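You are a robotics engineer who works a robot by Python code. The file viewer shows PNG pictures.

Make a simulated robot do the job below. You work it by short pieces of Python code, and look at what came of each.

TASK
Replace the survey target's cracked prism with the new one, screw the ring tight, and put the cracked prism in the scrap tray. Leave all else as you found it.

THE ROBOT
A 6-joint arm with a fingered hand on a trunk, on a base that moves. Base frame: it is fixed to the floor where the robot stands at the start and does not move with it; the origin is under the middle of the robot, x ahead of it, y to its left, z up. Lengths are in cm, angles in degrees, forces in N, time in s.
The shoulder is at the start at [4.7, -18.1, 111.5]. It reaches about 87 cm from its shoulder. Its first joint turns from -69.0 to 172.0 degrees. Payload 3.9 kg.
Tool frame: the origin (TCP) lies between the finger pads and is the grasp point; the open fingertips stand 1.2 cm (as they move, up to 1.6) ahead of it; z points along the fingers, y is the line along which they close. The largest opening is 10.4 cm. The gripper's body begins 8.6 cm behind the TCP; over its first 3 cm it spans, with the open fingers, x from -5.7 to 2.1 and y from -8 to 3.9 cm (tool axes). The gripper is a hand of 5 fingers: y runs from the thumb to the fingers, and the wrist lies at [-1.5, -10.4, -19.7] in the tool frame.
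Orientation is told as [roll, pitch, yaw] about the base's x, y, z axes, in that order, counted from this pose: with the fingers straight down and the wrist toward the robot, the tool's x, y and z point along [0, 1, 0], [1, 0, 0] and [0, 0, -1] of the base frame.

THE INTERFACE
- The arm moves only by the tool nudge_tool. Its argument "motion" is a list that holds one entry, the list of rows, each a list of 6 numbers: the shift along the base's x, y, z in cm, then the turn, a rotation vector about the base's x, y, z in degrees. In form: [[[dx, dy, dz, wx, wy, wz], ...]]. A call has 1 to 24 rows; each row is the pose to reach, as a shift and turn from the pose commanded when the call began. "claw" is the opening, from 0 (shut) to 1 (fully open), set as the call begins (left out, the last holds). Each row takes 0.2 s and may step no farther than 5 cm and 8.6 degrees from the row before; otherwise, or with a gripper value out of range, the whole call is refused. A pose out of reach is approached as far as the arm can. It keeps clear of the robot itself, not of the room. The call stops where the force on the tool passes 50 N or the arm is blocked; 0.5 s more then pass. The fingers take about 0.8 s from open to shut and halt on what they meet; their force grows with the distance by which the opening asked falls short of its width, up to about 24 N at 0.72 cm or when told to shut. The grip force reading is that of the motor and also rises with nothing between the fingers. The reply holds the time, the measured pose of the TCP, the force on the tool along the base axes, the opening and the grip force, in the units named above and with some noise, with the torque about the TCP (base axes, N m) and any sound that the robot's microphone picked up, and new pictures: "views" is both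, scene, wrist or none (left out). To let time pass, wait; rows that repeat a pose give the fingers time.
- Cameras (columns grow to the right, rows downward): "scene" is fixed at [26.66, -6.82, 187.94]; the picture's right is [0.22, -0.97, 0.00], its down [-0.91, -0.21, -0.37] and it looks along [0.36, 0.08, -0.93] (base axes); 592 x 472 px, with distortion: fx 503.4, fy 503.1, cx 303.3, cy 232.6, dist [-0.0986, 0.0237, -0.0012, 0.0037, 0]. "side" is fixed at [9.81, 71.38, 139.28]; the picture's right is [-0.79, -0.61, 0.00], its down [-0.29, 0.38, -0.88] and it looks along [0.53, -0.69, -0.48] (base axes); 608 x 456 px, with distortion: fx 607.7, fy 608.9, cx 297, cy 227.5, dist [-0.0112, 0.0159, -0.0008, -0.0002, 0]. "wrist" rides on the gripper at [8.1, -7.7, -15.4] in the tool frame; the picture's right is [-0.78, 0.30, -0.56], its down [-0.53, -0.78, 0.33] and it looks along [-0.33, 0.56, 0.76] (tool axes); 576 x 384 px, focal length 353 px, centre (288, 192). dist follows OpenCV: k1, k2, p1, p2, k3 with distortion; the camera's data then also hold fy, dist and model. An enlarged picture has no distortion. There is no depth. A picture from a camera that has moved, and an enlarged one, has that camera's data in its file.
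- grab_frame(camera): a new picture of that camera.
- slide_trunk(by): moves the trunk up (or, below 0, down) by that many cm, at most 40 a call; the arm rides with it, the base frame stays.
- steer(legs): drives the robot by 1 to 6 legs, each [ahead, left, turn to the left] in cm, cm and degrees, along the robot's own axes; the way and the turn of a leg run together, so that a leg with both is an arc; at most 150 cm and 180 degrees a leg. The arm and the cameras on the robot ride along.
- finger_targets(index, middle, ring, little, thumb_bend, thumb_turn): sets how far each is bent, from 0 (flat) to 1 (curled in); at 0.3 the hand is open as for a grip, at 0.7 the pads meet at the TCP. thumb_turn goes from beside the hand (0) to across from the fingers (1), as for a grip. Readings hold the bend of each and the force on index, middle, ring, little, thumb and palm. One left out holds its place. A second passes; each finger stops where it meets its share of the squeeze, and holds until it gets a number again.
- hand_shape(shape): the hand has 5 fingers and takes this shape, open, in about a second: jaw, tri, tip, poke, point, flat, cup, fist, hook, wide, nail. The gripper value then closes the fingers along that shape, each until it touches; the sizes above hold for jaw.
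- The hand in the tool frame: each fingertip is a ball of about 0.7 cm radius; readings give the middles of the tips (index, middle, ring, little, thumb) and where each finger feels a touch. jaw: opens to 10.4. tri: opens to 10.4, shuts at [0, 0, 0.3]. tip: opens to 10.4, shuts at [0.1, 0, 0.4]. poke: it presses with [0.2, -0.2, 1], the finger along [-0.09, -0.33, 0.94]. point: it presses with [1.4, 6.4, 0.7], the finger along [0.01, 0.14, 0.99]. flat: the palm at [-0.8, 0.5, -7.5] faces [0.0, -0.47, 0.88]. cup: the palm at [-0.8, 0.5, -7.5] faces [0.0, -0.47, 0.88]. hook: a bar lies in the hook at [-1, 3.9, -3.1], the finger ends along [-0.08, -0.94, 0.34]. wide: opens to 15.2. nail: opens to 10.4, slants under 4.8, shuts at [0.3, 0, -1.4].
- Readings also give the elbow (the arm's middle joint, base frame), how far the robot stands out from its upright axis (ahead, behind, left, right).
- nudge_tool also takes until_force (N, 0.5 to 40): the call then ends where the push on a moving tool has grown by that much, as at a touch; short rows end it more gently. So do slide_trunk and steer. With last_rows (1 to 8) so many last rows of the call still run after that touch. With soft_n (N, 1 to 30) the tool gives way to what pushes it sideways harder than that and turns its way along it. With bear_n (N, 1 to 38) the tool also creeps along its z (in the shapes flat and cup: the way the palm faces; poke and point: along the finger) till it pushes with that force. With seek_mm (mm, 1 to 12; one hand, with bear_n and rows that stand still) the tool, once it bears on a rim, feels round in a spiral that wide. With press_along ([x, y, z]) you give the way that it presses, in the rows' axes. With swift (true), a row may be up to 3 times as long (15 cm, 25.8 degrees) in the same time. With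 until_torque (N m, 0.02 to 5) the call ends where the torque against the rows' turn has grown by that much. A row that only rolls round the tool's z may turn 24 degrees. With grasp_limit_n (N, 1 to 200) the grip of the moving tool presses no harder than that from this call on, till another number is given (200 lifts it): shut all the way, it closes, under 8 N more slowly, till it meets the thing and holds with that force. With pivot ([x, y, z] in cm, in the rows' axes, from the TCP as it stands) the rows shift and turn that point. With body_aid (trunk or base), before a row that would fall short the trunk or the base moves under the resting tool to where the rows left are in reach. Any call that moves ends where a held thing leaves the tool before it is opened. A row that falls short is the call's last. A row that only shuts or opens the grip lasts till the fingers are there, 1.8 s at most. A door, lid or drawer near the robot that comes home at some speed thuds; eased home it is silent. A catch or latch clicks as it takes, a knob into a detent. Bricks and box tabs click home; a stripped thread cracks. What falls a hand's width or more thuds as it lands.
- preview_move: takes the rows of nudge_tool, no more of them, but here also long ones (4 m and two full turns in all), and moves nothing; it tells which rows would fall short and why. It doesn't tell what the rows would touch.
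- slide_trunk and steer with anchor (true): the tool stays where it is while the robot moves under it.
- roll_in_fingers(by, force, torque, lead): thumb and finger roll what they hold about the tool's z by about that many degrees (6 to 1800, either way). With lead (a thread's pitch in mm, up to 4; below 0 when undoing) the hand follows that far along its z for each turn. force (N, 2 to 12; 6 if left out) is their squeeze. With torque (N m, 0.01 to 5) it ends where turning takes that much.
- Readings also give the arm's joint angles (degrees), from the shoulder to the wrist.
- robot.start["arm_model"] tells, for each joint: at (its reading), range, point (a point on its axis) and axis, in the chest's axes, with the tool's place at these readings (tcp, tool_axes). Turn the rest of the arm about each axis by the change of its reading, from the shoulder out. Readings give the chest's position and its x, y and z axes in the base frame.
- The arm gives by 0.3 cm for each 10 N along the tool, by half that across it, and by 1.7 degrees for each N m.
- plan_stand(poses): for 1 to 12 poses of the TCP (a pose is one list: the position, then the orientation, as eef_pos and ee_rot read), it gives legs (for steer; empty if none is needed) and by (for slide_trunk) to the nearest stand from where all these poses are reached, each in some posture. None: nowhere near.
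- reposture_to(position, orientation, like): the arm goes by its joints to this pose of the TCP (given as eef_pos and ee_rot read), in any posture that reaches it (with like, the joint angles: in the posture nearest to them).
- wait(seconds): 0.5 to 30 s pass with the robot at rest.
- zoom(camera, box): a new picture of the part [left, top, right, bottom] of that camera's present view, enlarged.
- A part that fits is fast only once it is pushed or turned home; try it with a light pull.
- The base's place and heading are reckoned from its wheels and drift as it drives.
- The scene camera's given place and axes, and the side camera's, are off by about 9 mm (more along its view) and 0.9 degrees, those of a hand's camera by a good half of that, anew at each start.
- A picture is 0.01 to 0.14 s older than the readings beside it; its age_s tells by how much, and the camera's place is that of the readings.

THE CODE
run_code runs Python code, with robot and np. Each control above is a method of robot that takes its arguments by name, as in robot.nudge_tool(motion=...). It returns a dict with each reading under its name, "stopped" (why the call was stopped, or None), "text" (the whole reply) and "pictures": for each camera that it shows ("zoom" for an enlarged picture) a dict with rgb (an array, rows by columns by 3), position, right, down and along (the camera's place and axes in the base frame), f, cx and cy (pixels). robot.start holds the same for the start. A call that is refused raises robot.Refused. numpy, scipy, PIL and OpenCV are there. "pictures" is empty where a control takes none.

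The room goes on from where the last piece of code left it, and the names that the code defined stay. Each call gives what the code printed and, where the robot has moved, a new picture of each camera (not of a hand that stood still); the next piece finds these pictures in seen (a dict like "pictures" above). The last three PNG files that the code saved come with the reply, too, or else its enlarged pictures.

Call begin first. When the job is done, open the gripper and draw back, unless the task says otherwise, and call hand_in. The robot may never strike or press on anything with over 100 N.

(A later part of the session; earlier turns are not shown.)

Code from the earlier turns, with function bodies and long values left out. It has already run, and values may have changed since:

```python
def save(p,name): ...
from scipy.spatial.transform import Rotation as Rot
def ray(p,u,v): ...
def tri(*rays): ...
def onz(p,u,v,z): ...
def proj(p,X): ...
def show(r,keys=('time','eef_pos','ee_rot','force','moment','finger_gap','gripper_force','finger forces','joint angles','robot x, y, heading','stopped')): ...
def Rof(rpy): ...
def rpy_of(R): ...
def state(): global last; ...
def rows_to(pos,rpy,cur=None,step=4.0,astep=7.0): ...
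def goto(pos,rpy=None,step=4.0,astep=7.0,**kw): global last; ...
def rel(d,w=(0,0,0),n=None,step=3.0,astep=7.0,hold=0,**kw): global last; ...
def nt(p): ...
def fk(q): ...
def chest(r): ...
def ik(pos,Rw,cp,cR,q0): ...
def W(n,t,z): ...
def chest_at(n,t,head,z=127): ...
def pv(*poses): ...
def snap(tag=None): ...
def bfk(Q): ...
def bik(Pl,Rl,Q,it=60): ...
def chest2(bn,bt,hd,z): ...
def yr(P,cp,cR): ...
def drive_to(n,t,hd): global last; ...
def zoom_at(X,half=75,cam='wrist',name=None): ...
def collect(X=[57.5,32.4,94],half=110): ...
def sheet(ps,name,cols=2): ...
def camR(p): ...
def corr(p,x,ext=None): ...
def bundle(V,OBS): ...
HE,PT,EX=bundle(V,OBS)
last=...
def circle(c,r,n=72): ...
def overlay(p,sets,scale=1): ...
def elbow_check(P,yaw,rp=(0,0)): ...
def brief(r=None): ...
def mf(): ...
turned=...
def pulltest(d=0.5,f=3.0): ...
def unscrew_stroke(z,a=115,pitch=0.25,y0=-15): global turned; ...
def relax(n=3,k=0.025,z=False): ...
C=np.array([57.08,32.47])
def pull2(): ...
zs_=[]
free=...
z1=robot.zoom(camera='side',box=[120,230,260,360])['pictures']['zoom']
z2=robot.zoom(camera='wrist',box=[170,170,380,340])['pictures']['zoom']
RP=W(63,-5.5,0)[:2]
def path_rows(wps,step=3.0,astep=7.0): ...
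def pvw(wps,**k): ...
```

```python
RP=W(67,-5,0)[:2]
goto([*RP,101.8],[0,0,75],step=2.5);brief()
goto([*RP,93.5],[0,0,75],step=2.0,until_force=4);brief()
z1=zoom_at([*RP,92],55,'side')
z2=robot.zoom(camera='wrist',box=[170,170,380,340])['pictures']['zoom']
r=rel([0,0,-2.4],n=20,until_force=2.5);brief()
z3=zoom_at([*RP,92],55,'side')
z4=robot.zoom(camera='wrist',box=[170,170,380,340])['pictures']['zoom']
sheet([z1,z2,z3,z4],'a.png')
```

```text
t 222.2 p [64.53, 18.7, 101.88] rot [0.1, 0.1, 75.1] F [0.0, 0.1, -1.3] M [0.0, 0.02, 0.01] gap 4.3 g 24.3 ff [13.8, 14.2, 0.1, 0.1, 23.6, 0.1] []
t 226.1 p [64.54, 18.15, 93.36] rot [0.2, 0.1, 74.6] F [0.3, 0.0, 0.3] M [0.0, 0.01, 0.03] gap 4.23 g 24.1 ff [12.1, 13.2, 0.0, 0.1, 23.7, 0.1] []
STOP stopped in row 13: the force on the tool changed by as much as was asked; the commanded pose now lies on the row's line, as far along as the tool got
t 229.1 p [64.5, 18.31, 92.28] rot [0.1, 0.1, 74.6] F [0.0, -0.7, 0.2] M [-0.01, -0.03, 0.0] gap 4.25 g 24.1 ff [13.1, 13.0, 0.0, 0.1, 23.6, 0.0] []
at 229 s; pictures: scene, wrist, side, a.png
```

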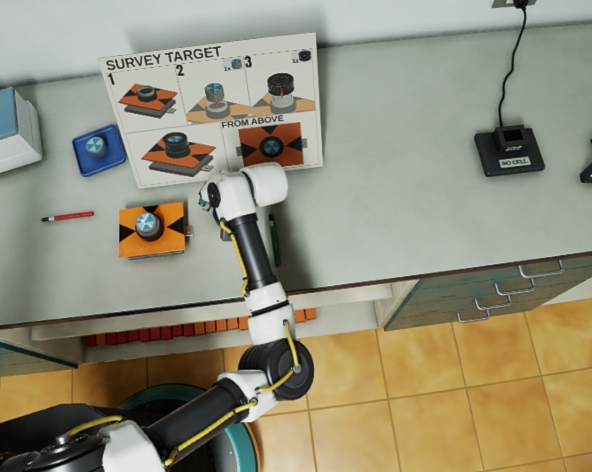

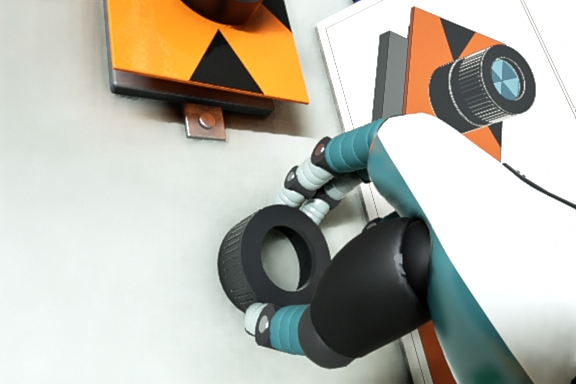

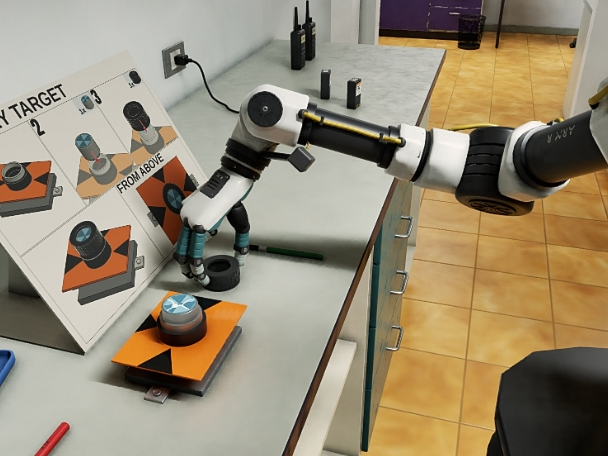

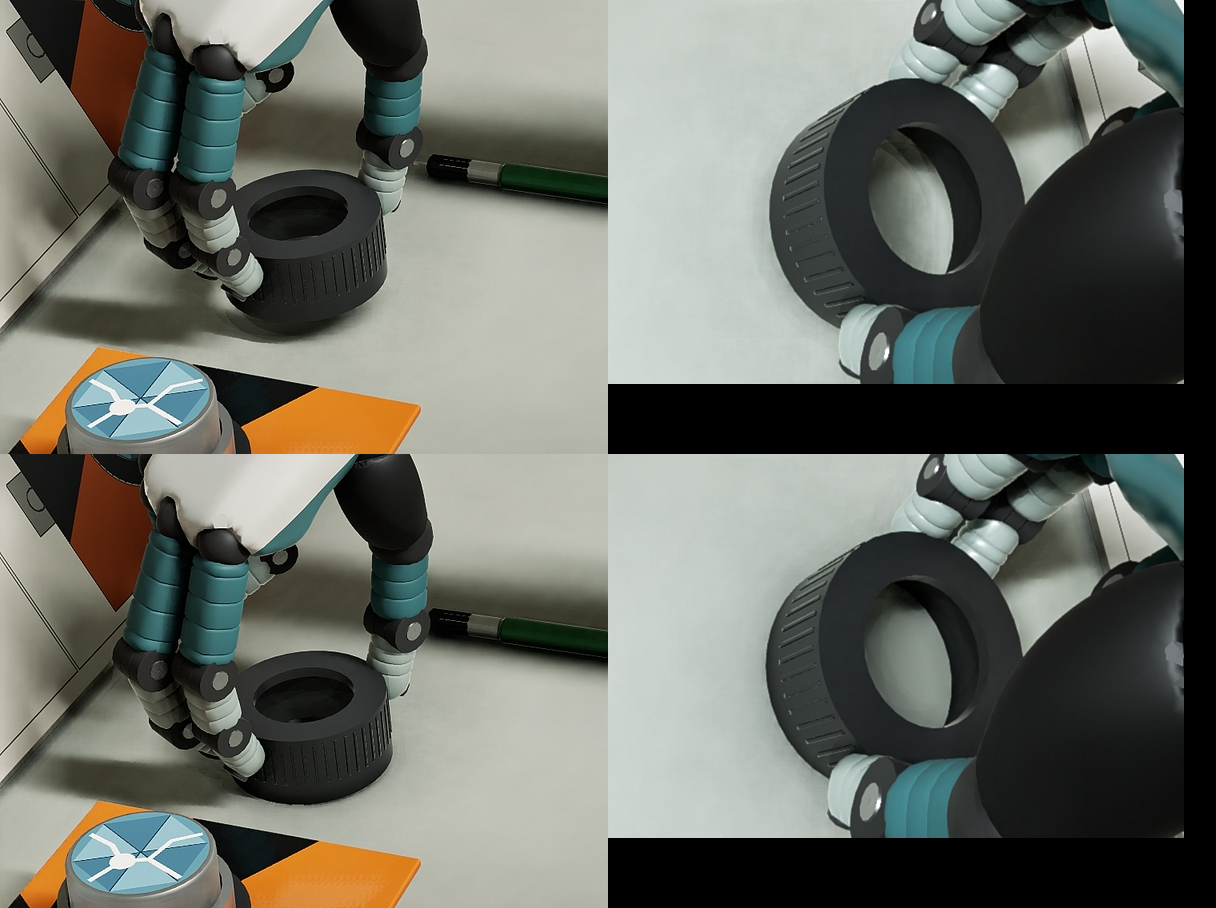

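```python
rel([0,0,-0.15],n=2,hold=2);brief();print(mf())
rel([0,0,0],hold=4,claw=0.7);brief()
rel([0,0,4],n=4);brief()
zr1=zoom_at([*RP,92],75)
goto([*RP,101],[0,0,75]);zr2=zoom_at([*RP,92],60)
goto([60,26,103],[0,0,60]);state()
zp1=zoom_at([*C,96.5],60)
zp2=zoom_at([*C,96],45,'side')
sheet([zr1,zr2,zp1,zp2],'a.png')
```

```text
t 229.9 p [64.49, 18.33, 92.23] rot [0.1, 0.0, 74.6] F [1.0, -1.7, 1.9] M [0.07, -0.06, 0.01] gap 4.25 g 23.9 ff [12.9, 13.0, 0.0, 0.0, 24.0, 0.1] []
[0.06, -0.77, 3.32]
t 231.7 p [64.42, 18.46, 92.12] rot [0.1, 0.2, 74.6] F [0.4, -0.5, -0.9] M [0.0, -0.04, 0.05] gap 7.22 g 0.0 ff [0.1, 0.0, 0.1, 0.0, 0.0, 0.0] []
t 232.9 p [64.6, 18.51, 96.31] rot [0.1, 0.2, 74.6] F [-0.7, -0.6, -0.4] M [0.05, -0.01, 0.0] gap 7.22 g 0.0 ff [0.1, 0.0, 0.1, 0.0, 0.0, 0.1] []
at 236 s; pictures: scene, wrist, side, a.png
```

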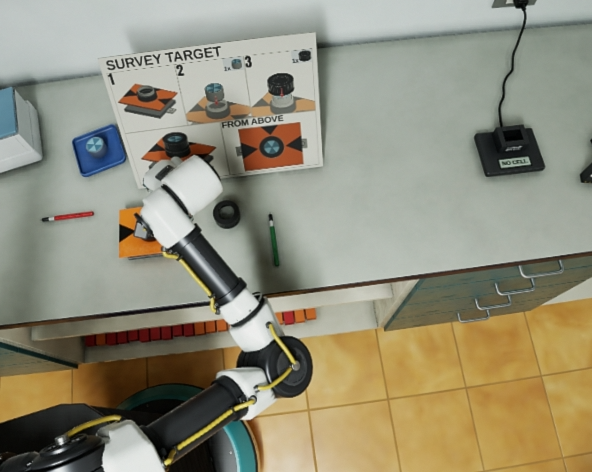

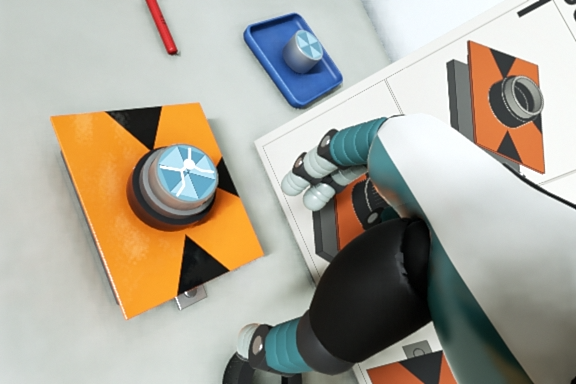

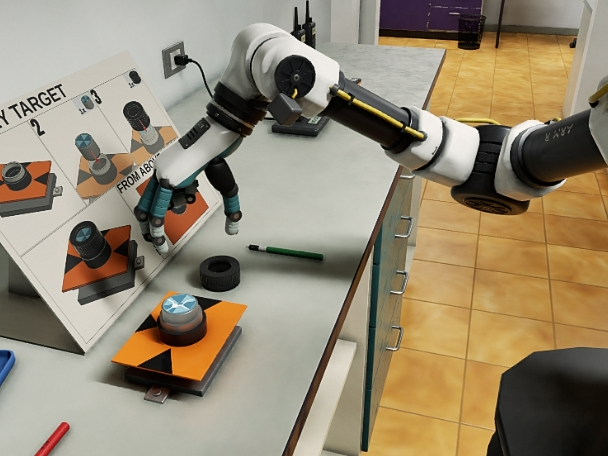

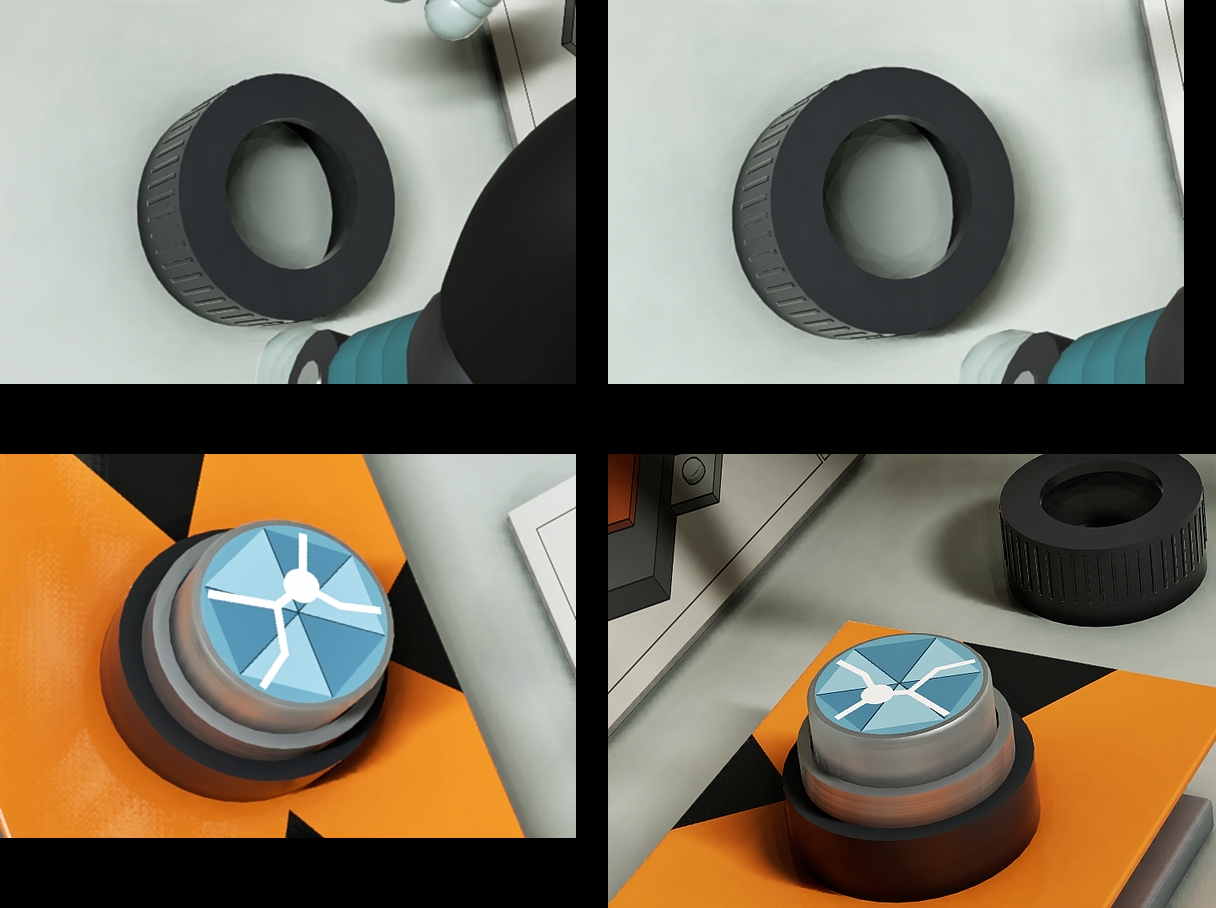

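```python
zn1=zoom_at([74,52,93],32)
Cv=np.array([57.06,32.43])
o1=overlay(corr(zp1,HE),[circle([*Cv,97.7],2.0),circle([*Cv,96.4],2.37),circle([*Cv,95.4],2.8),circle([*Cv,93.75],2.8)])
o2=overlay(corr(zr2,HE),[circle([64.5,18.35,92.75],2.8),circle([64.5,18.35,90.1],2.8)])
sheet([o1,o2,zn1],'a.png')
for n,t,yaw in [(58,-5,90),(58,-4,100),(57,-3,80),(55,0,90)]:
    P=W(n,t,0)[:2]
    print(n,t,yaw,pvw([([*C,101.5],[0,0,yaw]),([*P,100.5],[0,0,yaw]),([*P,92.8],[0,0,yaw])]),elbow_check([*P,100.5],yaw),elbow_check([*P,92.8],yaw))
```

```text
58 -5 90 would fall short: row 11, 12 (row 11: the arm can't take that pose from this posture; short by 2.5 cm and 0.0 degrees; another posture of the arm reaches the last pose; with body_aid the robot looks for a place from which the rows are in reach) (3.14, array([ -9.,  93., 107., 116., -53., -51.]), array([ 26.9, -19.4, 128.4])) (0.0, array([ -9.,  79., 103., 108., -59., -58.]), array([ 25.4, -19.1, 120.4]))
58 -4 100 every row is in reach (0.0, array([  0.,  84., 104., 116., -71., -61.]), array([ 26.6, -19.3, 123.5])) (0.0, array([  1.,  69., 100., 102., -75., -63.]), array([ 26.2, -17.3, 115.1]))
57 -3 80 would fall short: row 8, 9, 10, 11, 12 (row 8: the arm can't take that pose from this posture; short by 2.6 cm and 0.0 degrees; another posture of the arm reaches the last pose; with body_aid the robot looks for a place from which the rows are in reach) (5.53, array([-14.,  97., 118., 103., -40., -26.]), array([ 27.5, -19.1, 130.1])) (2.33, array([-32., 104., 112., 116., -23., -44.]), array([ 30.3, -17.9, 132.1]))
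55 0 90 would fall short: row 9, 10, 11, 12, 13 (row 9: the arm can't take that pose from this posture; short by 0.7 cm and 0.0 degrees; another posture of the arm reaches the last pose; with body_aid the robot looks for a place from which the rows are in reach) (3.78, array([ -3.,  82., 119.,  99., -60., -34.]), array([ 26.3, -19.3, 122.4])) (1.48, array([-25.,  95., 115., 112., -36., -50.]), array([ 27.7, -19.2, 128.5]))
at 236 s; pictures: scene, wrist, side, a.png
```

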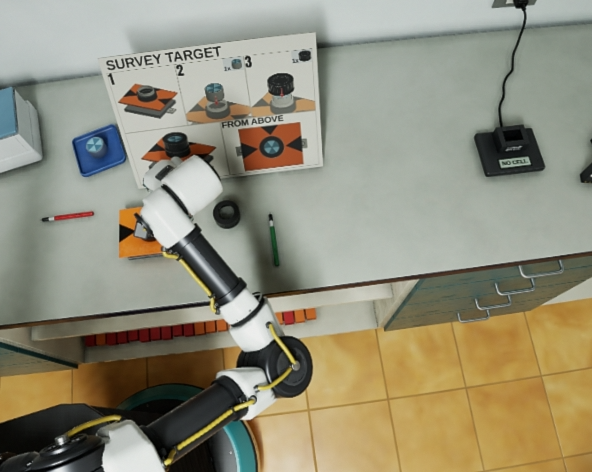

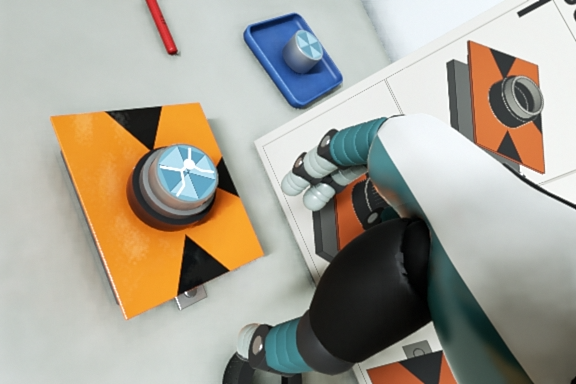

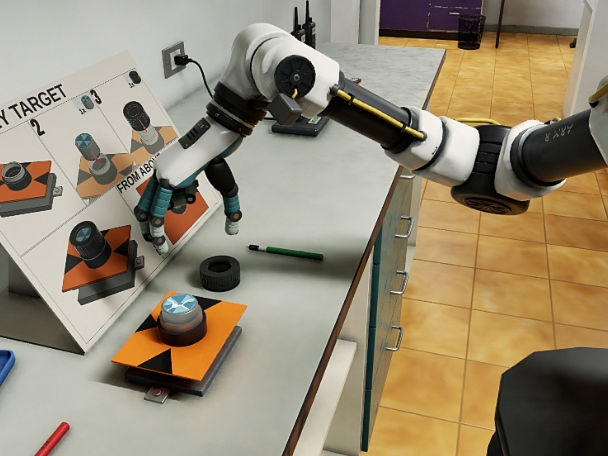

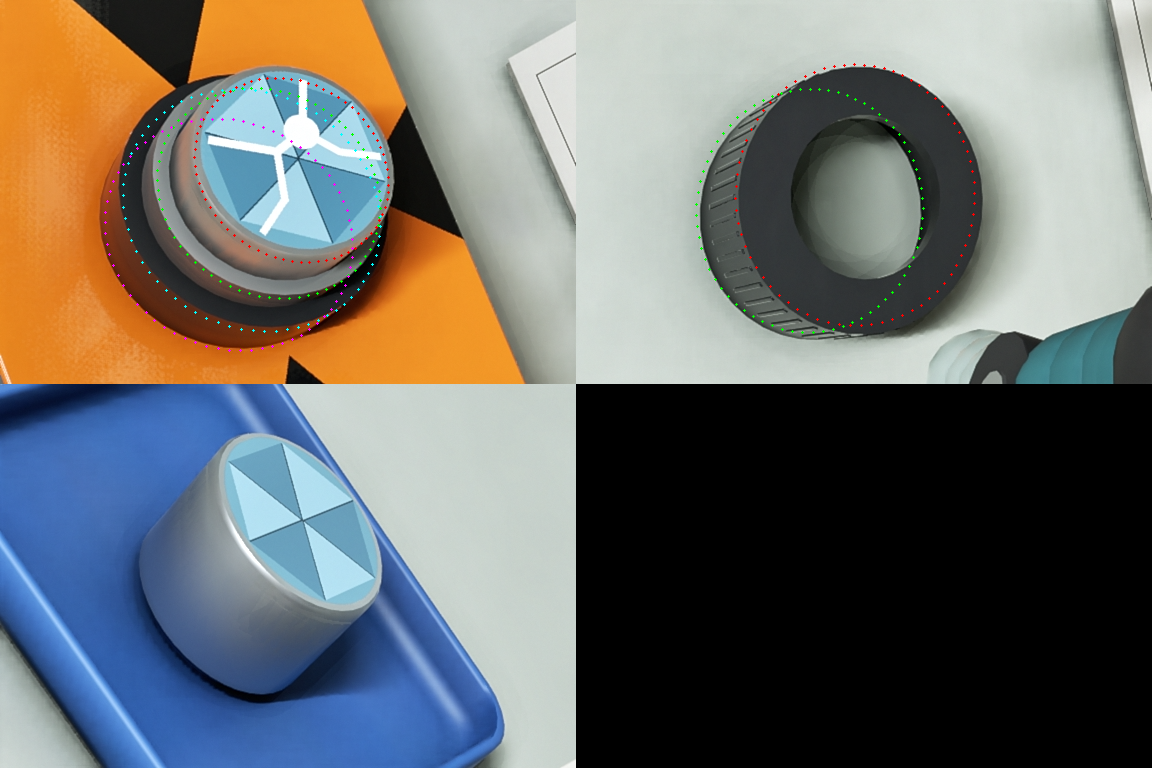

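```python
C=np.array([57.06,32.52])
for n,t,yaw in [(65,25,70),(64,25,75),(65,25,60)]:
    P=W(n,t,0)[:2]
    print(n,t,yaw,pvw([([*C,100.5],[0,0,yaw]),([*P,100.3],[0,0,yaw]),([*P,92.8],[0,0,yaw])]),elbow_check([*P,100.5],yaw),elbow_check([*P,92.8],yaw))
def settle(P,rpy,tol=0.08,n=3):
    for i in range(n):
        e=np.array(P)-np.array(last['eef_pos'])
        w=Rot.from_matrix(Rof(rpy)@Rof(last['ee_rot']).T).as_rotvec(degrees=True)
        if np.abs(e).max()<tol and np.abs(w).max()<0.25: break
        rel(e*0.8,w*0.8,n=1,hold=1)
goto([*C,100.5],[0,0,70],claw=0.55);settle([*C,100.5],[0,0,70]);brief()
goto([*C,97.6],[0,0,70],step=0.5,until_force=2.5);settle([*C,97.6],[0,0,70]);brief();print(last['fingertips'])
z1=zoom_at([*C,97],45,'side');z2=robot.zoom(camera='wrist',box=[170,170,380,340])['pictures']['zoom']
sheet([z1,z2],'a.png')
```

```text
65 25 70 every row is in reach (0.0, array([  30.,   -4.,  113.,   20., -111.,  -26.]), array([35.9, 18.3, 99.7])) (0.0, array([ 23.,  -4., 108.,  19., -99., -31.]), array([32.1, 17.5, 97.4]))
64 25 75 every row is in reach (0.0, array([  30.,   -3.,  114.,   24., -113.,  -28.]), array([35.8, 17.6, 99.5])) (0.0, array([  22.,   -3.,  110.,   23., -101.,  -34.]), array([31.9, 16.8, 97.2]))
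65 25 60 every row is in reach (0.0, array([  29.,   -8.,  114.,    9., -109.,  -22.]), array([34.8, 20.5, 99.6])) (0.0, array([ 21.,  -8., 110.,  10., -97., -25.]), array([30.9, 19.3, 97.2]))
t 238.9 p [57.07, 32.47, 100.49] rot [0.0, 0.2, 70.3] F [-0.5, -1.0, -0.1] M [0.02, 0.02, 0.02] gap 5.68 g 0.1 ff [0.0, 0.1, 0.0, 0.1, 0.1, 0.0] []
t 241.7 p [57.06, 32.54, 97.61] rot [0.0, -0.1, 70.0] F [0.7, -0.2, 0.1] M [0.02, 0.03, -0.01] gap 5.68 g 0.0 ff [0.1, 0.0, 0.1, 0.1, 0.0, 0.0] []
[[0.87, 3.69, 0.38], [-0.93, 3.59, 0.43], [-2.48, -0.7, -5.5], [-3.68, -0.9, -6.21], [0.07, -3.63, 0.39]]
at 242 s; pictures: scene, wrist, side, a.png
```

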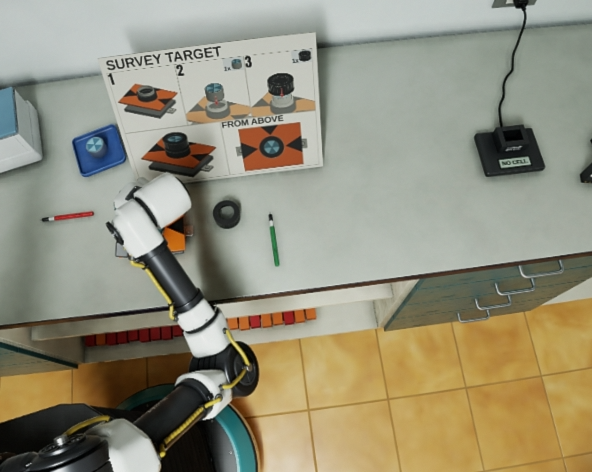

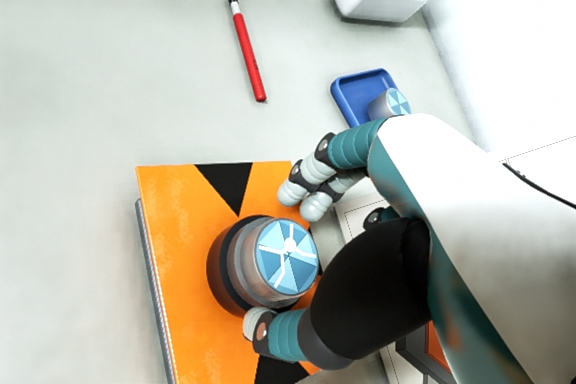

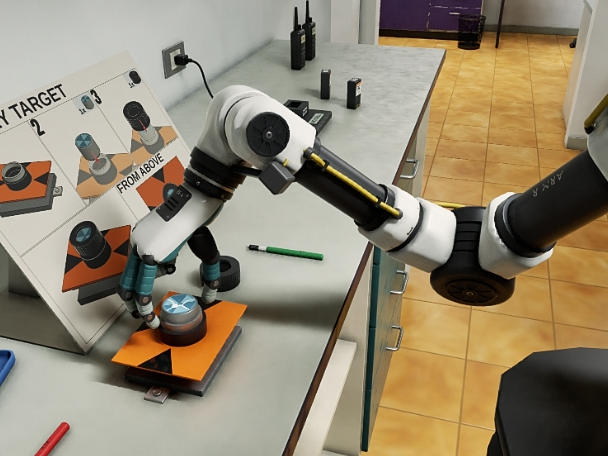

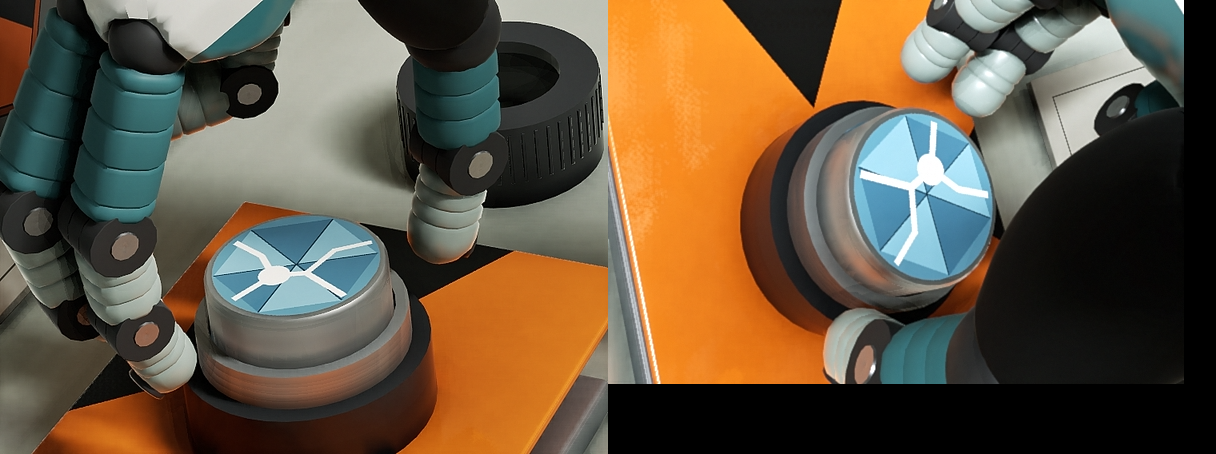

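```python
r=rel([0,0,0],hold=6,claw=0.0,grasp_limit_n=10);brief();print(r['fingertips'],r.get('touch'),mf())
relax(2)
seatpose=dict(last)
zs1=zoom_at([*C,97],45,'side');zs2=robot.zoom(camera='wrist',box=[170,170,380,340])['pictures']['zoom']
r=rel([0,0,0.5],n=4,hold=2);brief();print(mf())
if mf()[2]>-2.5:
    r=rel([0,0,2.3],n=10,until_force=3);brief()
z3=zoom_at([*C,98],45,'side');z4=robot.zoom(camera='wrist',box=[170,170,380,340])['pictures']['zoom']
sheet([zs1,zs2,z3,z4],'a.png')
```

```text
t 244.3 p [57.06, 32.54, 97.61] rot [0.0, -0.1, 70.0] F [-0.3, 0.3, -0.1] M [0.0, -0.01, 0.01] gap 3.57 g 7.2 ff [3.1, 3.0, 0.1, 0.0, 5.9, 0.0] []
[[0.79, 2.34, 0.36], [-0.8, 2.59, 0.41], [-2.52, -0.59, -6.53], [-3.6, -0.55, -7.05], [-0.04, -2.56, 0.28]] [[0.72, 1.92, 0.42], [-0.71, 1.96, 0.39], None, None, [-0.04, -2.19, 0.31]] [0.1, 0.08, 0.1]
relaxed [57.06, 32.54, 97.6] [0.05, -0.1, -0.02]
t 247.0 p [57.07, 32.59, 97.92] rot [0.0, -0.1, 70.0] F [-0.2, -0.5, -1.5] M [0.02, -0.01, 0.03] gap 3.64 g 6.6 ff [3.0, 2.9, 0.0, 0.1, 5.8, 0.0] []
[0.25, -0.03, -0.97]
t 249.5 p [56.89, 32.49, 100.2] rot [0.0, -0.2, 70.0] F [0.5, 0.3, -1.4] M [-0.03, 0.0, 0.0] gap 3.44 g 9.7 ff [5.0, 4.7, 0.0, 0.1, 9.9, 0.0] []
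at 249 s; pictures: scene, wrist, side, a.png
```

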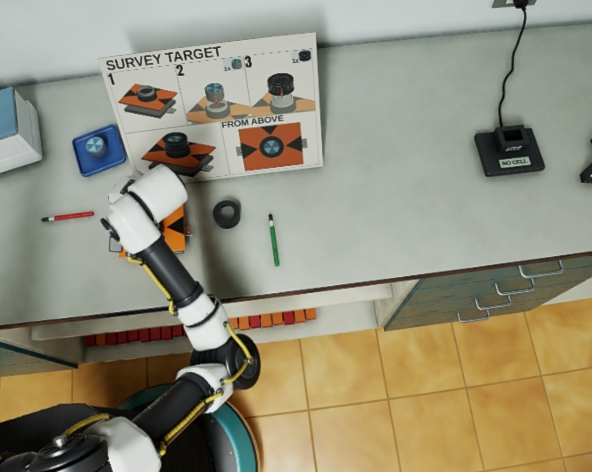

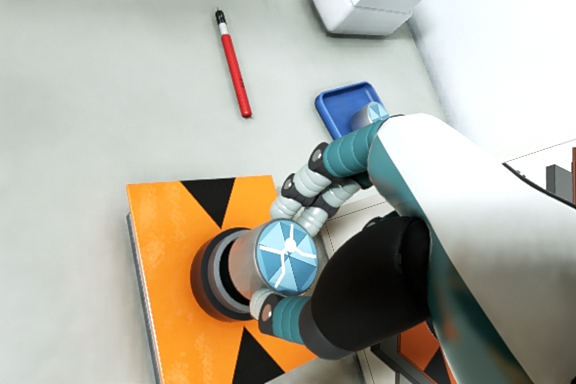

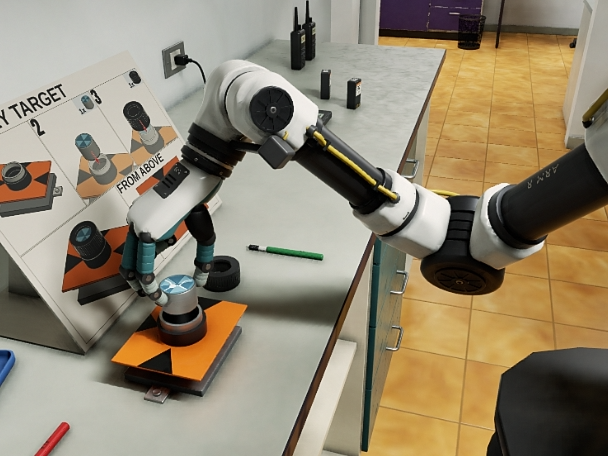

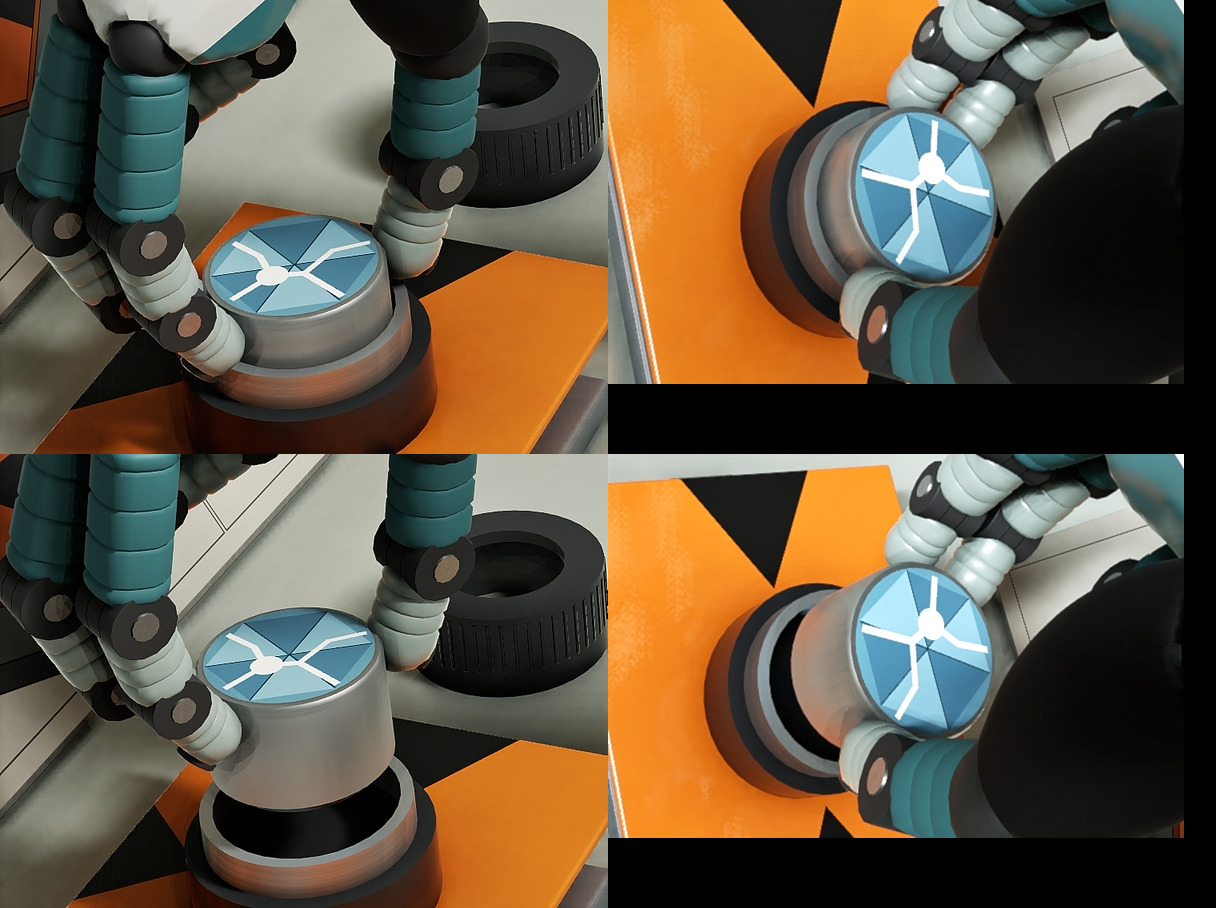

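```python
OP=W(65,25,0)[:2]
goto([*OP,100.3],[0,0,70],step=2.0);brief()
goto([*OP,94],[0,0,70],step=1.5,until_force=3);brief()
r=rel([0,0,-2.0],n=20,until_force=2.0);brief()
rel([0,0,-0.08],n=1,hold=2);print(mf())
z1=zoom_at([*OP,92],55,'side');z2=robot.zoom(camera='wrist',box=[170,170,380,340])['pictures']['zoom']
sheet([z1,z2],'a.png')
```

```text
t 251.5 p [52.33, 46.17, 100.62] rot [0.0, 0.3, 69.9] F [0.2, -0.4, 0.0] M [-0.01, 0.01, -0.02] gap 3.44 g 9.5 ff [5.2, 4.7, 0.1, 0.1, 10.1, 0.0] []
t 254.7 p [52.26, 45.92, 93.68] rot [0.4, -0.2, 70.0] F [-0.4, -0.1, 0.0] M [-0.01, -0.02, -0.05] gap 3.44 g 9.9 ff [5.1, 4.7, 0.0, 0.1, 10.0, 0.1] []
STOP stopped in row 13: the force on the tool changed by as much as was asked; the commanded pose now lies on the row's line, as far along as the tool got
t 257.8 p [52.4, 46.02, 92.77] rot [0.3, -0.3, 69.9] F [0.4, -1.6, -0.2] M [-0.02, -0.02, 0.0] gap 3.51 g 9.6 ff [5.6, 6.2, 0.0, 0.0, 10.8, 0.0] []
[0.65, -0.01, 1.06]
at 259 s; pictures: scene, wrist, side, a.png
```

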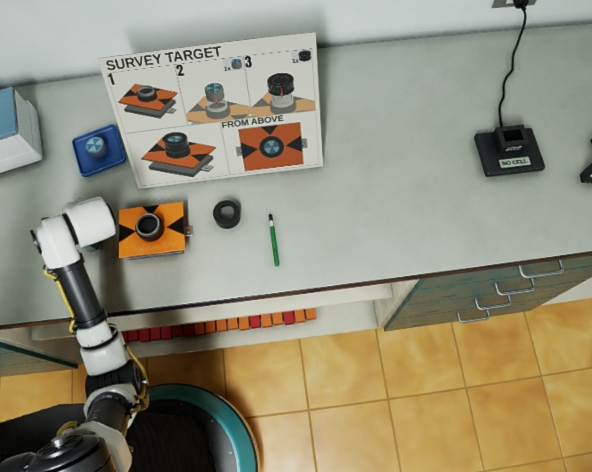

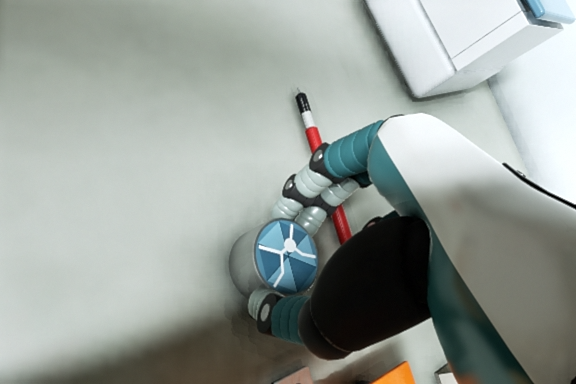

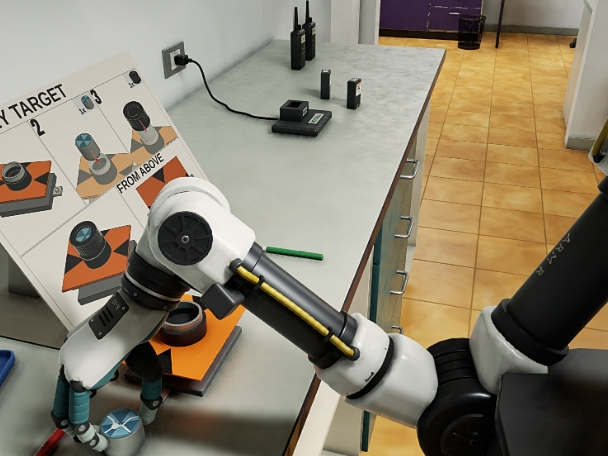

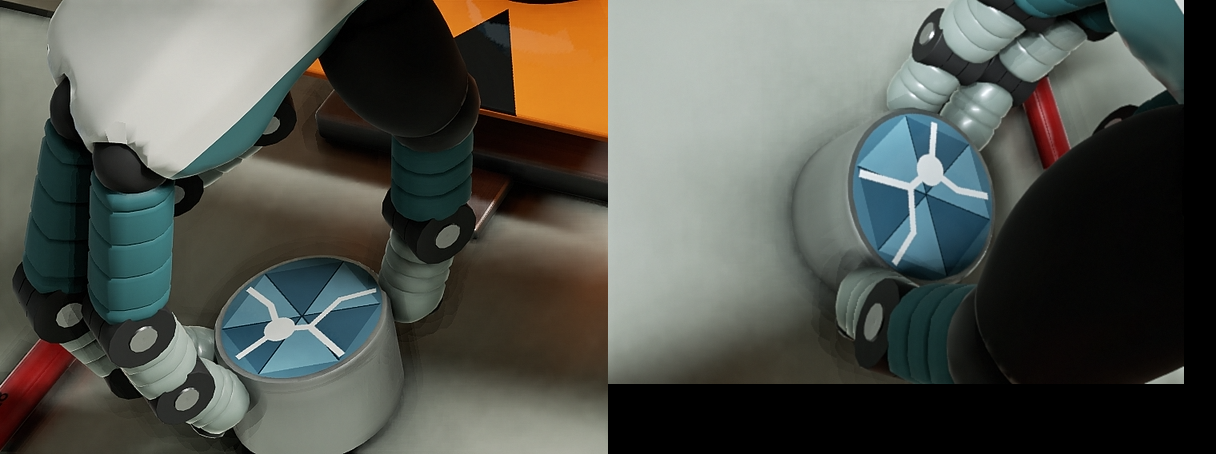

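```python
rel([0,0,0],hold=4,claw=0.55);brief()
goto([*OP,99.5],[0,0,70],step=1.5);brief()
print(pvw([(W(74,26,101),[0,0,45]),(W(80,26,101),[0,0,25]),(W(88,23.5,98),[0,0,25]),(W(88,23.5,93),[0,0,25])]))
for P in [W(80,26,101),W(88,23.5,98),W(88,23.5,93)]: print(elbow_check(P,25))
goto(W(73,26,101),[0,0,45],step=2.5);state();brief()
zn2=zoom_at([74,52,93],36)
goto(W(80,26,101),[0,0,25],step=2.5);state();brief()
zn3=zoom_at([74,52,93],45)
zso=zoom_at([*C,96],28,'scene');zso2=zoom_at([*C,96],40,'side')
sheet([zn2,zn3,zso,zso2],'a.png')
```

```text
t 261.2 p [52.28, 45.89, 92.84] rot [0.3, -0.3, 69.9] F [-0.1, -0.5, 0.0] M [0.02, 0.03, -0.03] gap 5.75 g 0.1 ff [0.0, 0.1, 0.0, 0.0, 0.1, 0.0] []
t 262.6 p [52.35, 45.92, 99.44] rot [0.0, 0.2, 69.9] F [0.0, -0.4, -0.2] M [0.02, 0.02, 0.02] gap 5.75 g 0.1 ff [0.0, 0.1, 0.0, 0.1, 0.0, 0.0] []
every row is in reach
(0.0, array([ 47., -10.,  76., -14., -85.,   7.]), array([ 42.2,  23. , 106.7]))
(0.0, array([ 61.,  -4.,  44.,  -7., -67.,   9.]), array([ 47.1,  20.2, 112.9]))
(0.0, array([ 59.,  -4.,  37.,  -8., -59.,  10.]), array([ 46.8,  20.1, 112.1]))
t 264.5 p [59.55, 49.78, 100.98] rot [-0.3, 0.0, 45.2] F [0.5, -0.2, 0.1] M [0.02, 0.03, 0.01] gap 5.75 g 0.1 ff [0.0, 0.0, 0.1, 0.0, 0.1, 0.0] []
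t 266.1 p [65.97, 52.19, 101.0] rot [0.0, -0.1, 25.3] F [0.9, -0.4, -0.4] M [-0.04, 0.01, 0.02] gap 5.75 g 0.0 ff [0.1, 0.0, 0.0, 0.0, 0.0, 0.1] []
at 266 s; pictures: scene, wrist, side, a.png
```

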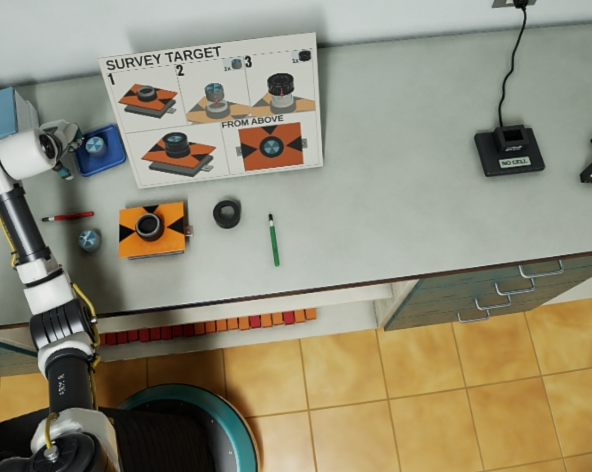

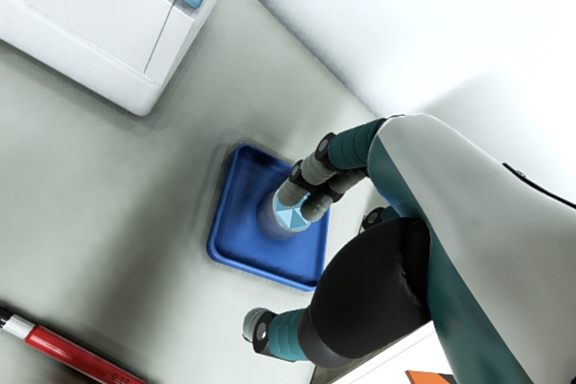

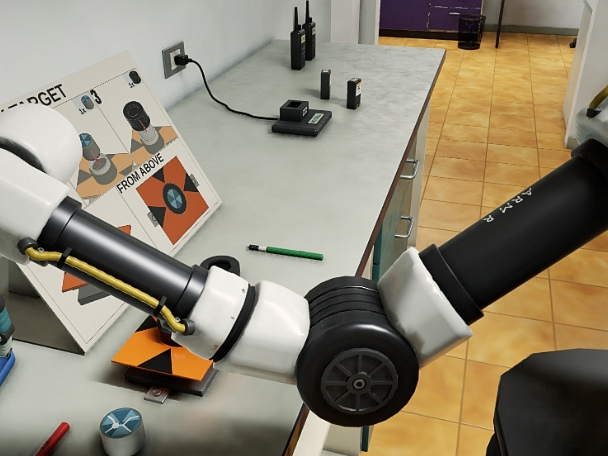

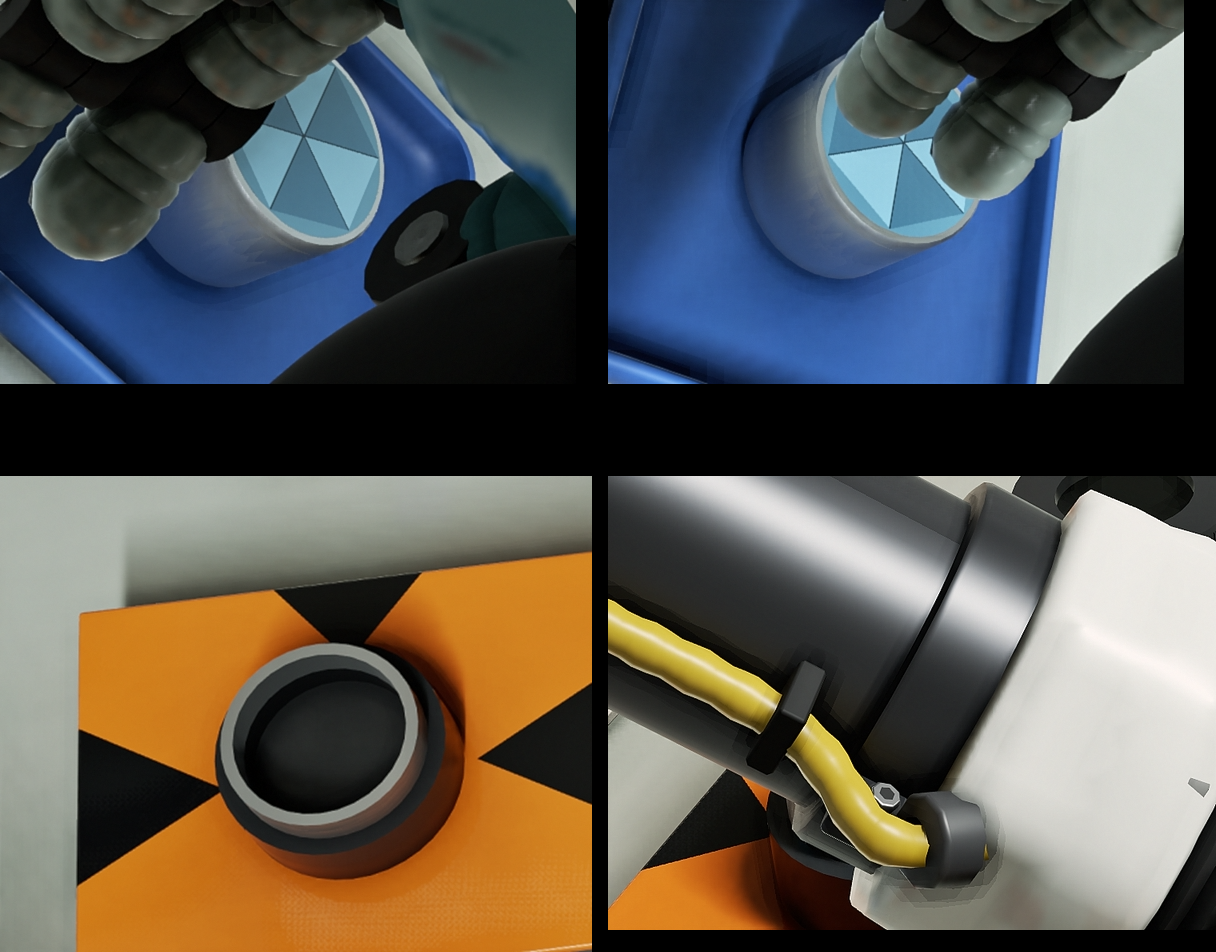

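```python
X,e=tri(ray(corr(zn1,HE),303,136),ray(corr(zn2,HE),304,135),ray(corr(zn3,HE),296,142));print(X,e,nt(X))
for z_,uv in [(zn1,(303,136)),(zn2,(304,135)),(zn3,(296,142))]: print(onz(corr(z_,HE),*uv,93.2))
NP=X[:2].copy()
goto([*NP,98],[0,0,25],step=2,until_force=3);settle([*NP,98],[0,0,25]);brief()
zn4=robot.zoom(camera='wrist',box=[170,170,380,340])['pictures']['zoom']
zz=robot.zoom(camera='scene',box=[0,80,180,220])['pictures']['zoom']
sheet([overlay(corr(zn4,HE),[circle([*NP,93.2],2.0)]),zz],'a.png')
```

```text
[74.28902895 52.63091156 93.81292762] [0.06, 0.06, 0.09] [87.9 23.6 93.8]
[74.83064029 53.3051078  93.2       ]
[74.96976234 52.76363272 93.2       ]
[74.8934318 52.4740637 93.2      ]
t 271.9 p [74.18, 52.5, 98.11] rot [0.0, 0.1, 25.3] F [0.4, 0.4, 0.2] M [0.0, -0.02, 0.0] gap 5.75 g 0.2 ff [0.1, 0.0, 0.0, 0.0, 0.0, 0.0] []
at 272 s; pictures: scene, wrist, side, a.png
```

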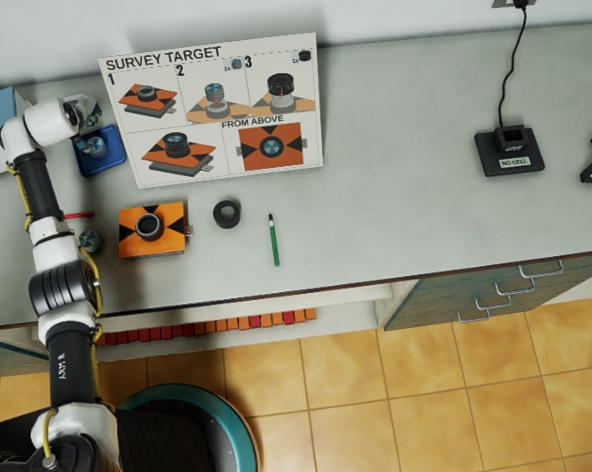

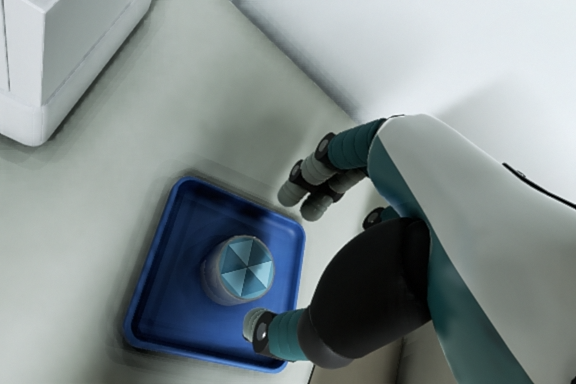

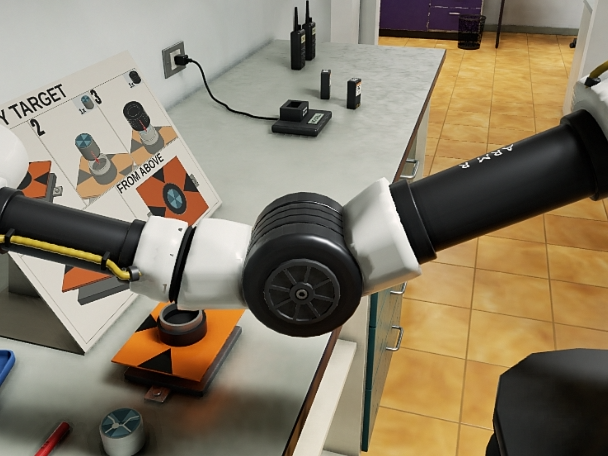

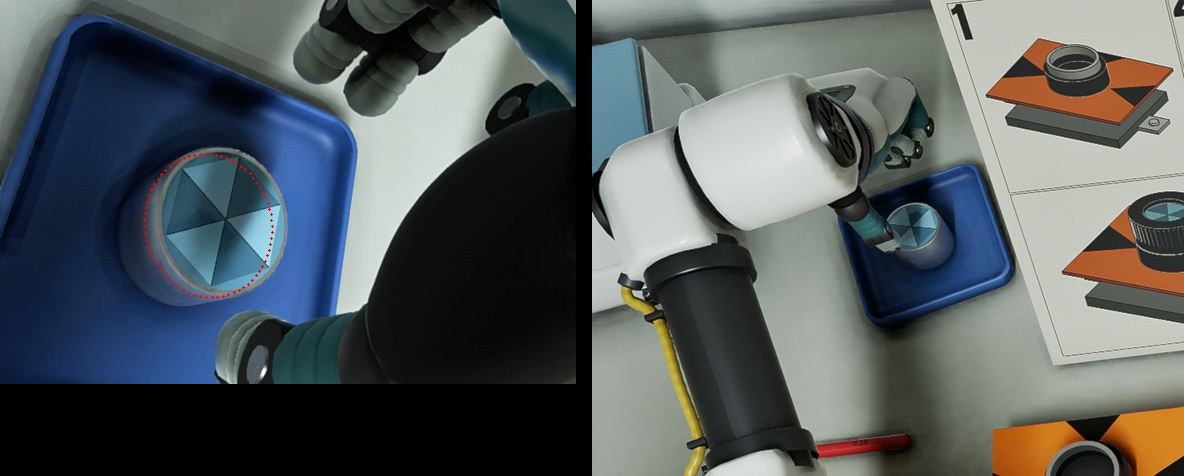

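```python
X,e=tri(ray(corr(zn1,HE),303,136),ray(corr(zn2,HE),304,135),ray(corr(zn3,HE),296,142),ray(corr(zn4,HE),225,218));print(X,e)
print('ref old prism',onz(corr(zs2,HE),316,192,97.7),seatpose['eef_pos'])
NP=X[:2].copy();zt_=X[2]
goto([*NP,zt_+0.1],[0,0,25],step=0.7,until_force=2.5);settle([*NP,zt_-0.1],[0,0,25]);brief()
zn5=robot.zoom(camera='wrist',box=[170,170,380,340])['pictures']['zoom']
sheet([overlay(corr(zn5,HE),[circle([*NP,zt_],2.0)]),zs2],'a.png')
```

```text
[74.33040289 52.62641332 93.80614506] [0.08, 0.08, 0.07, 0.08]
ref old prism [56.98520869 32.39724809 97.7       ] [57.06, 32.54, 97.6]
t 275.9 p [74.27, 52.64, 93.72] rot [0.1, -0.2, 24.9] F [0.0, -0.1, 0.5] M [-0.01, 0.02, -0.01] gap 5.75 g 0.1 ff [0.0, 0.0, 0.1, 0.1, 0.1, 0.0] []
at 276 s; pictures: scene, wrist, side, a.png
```

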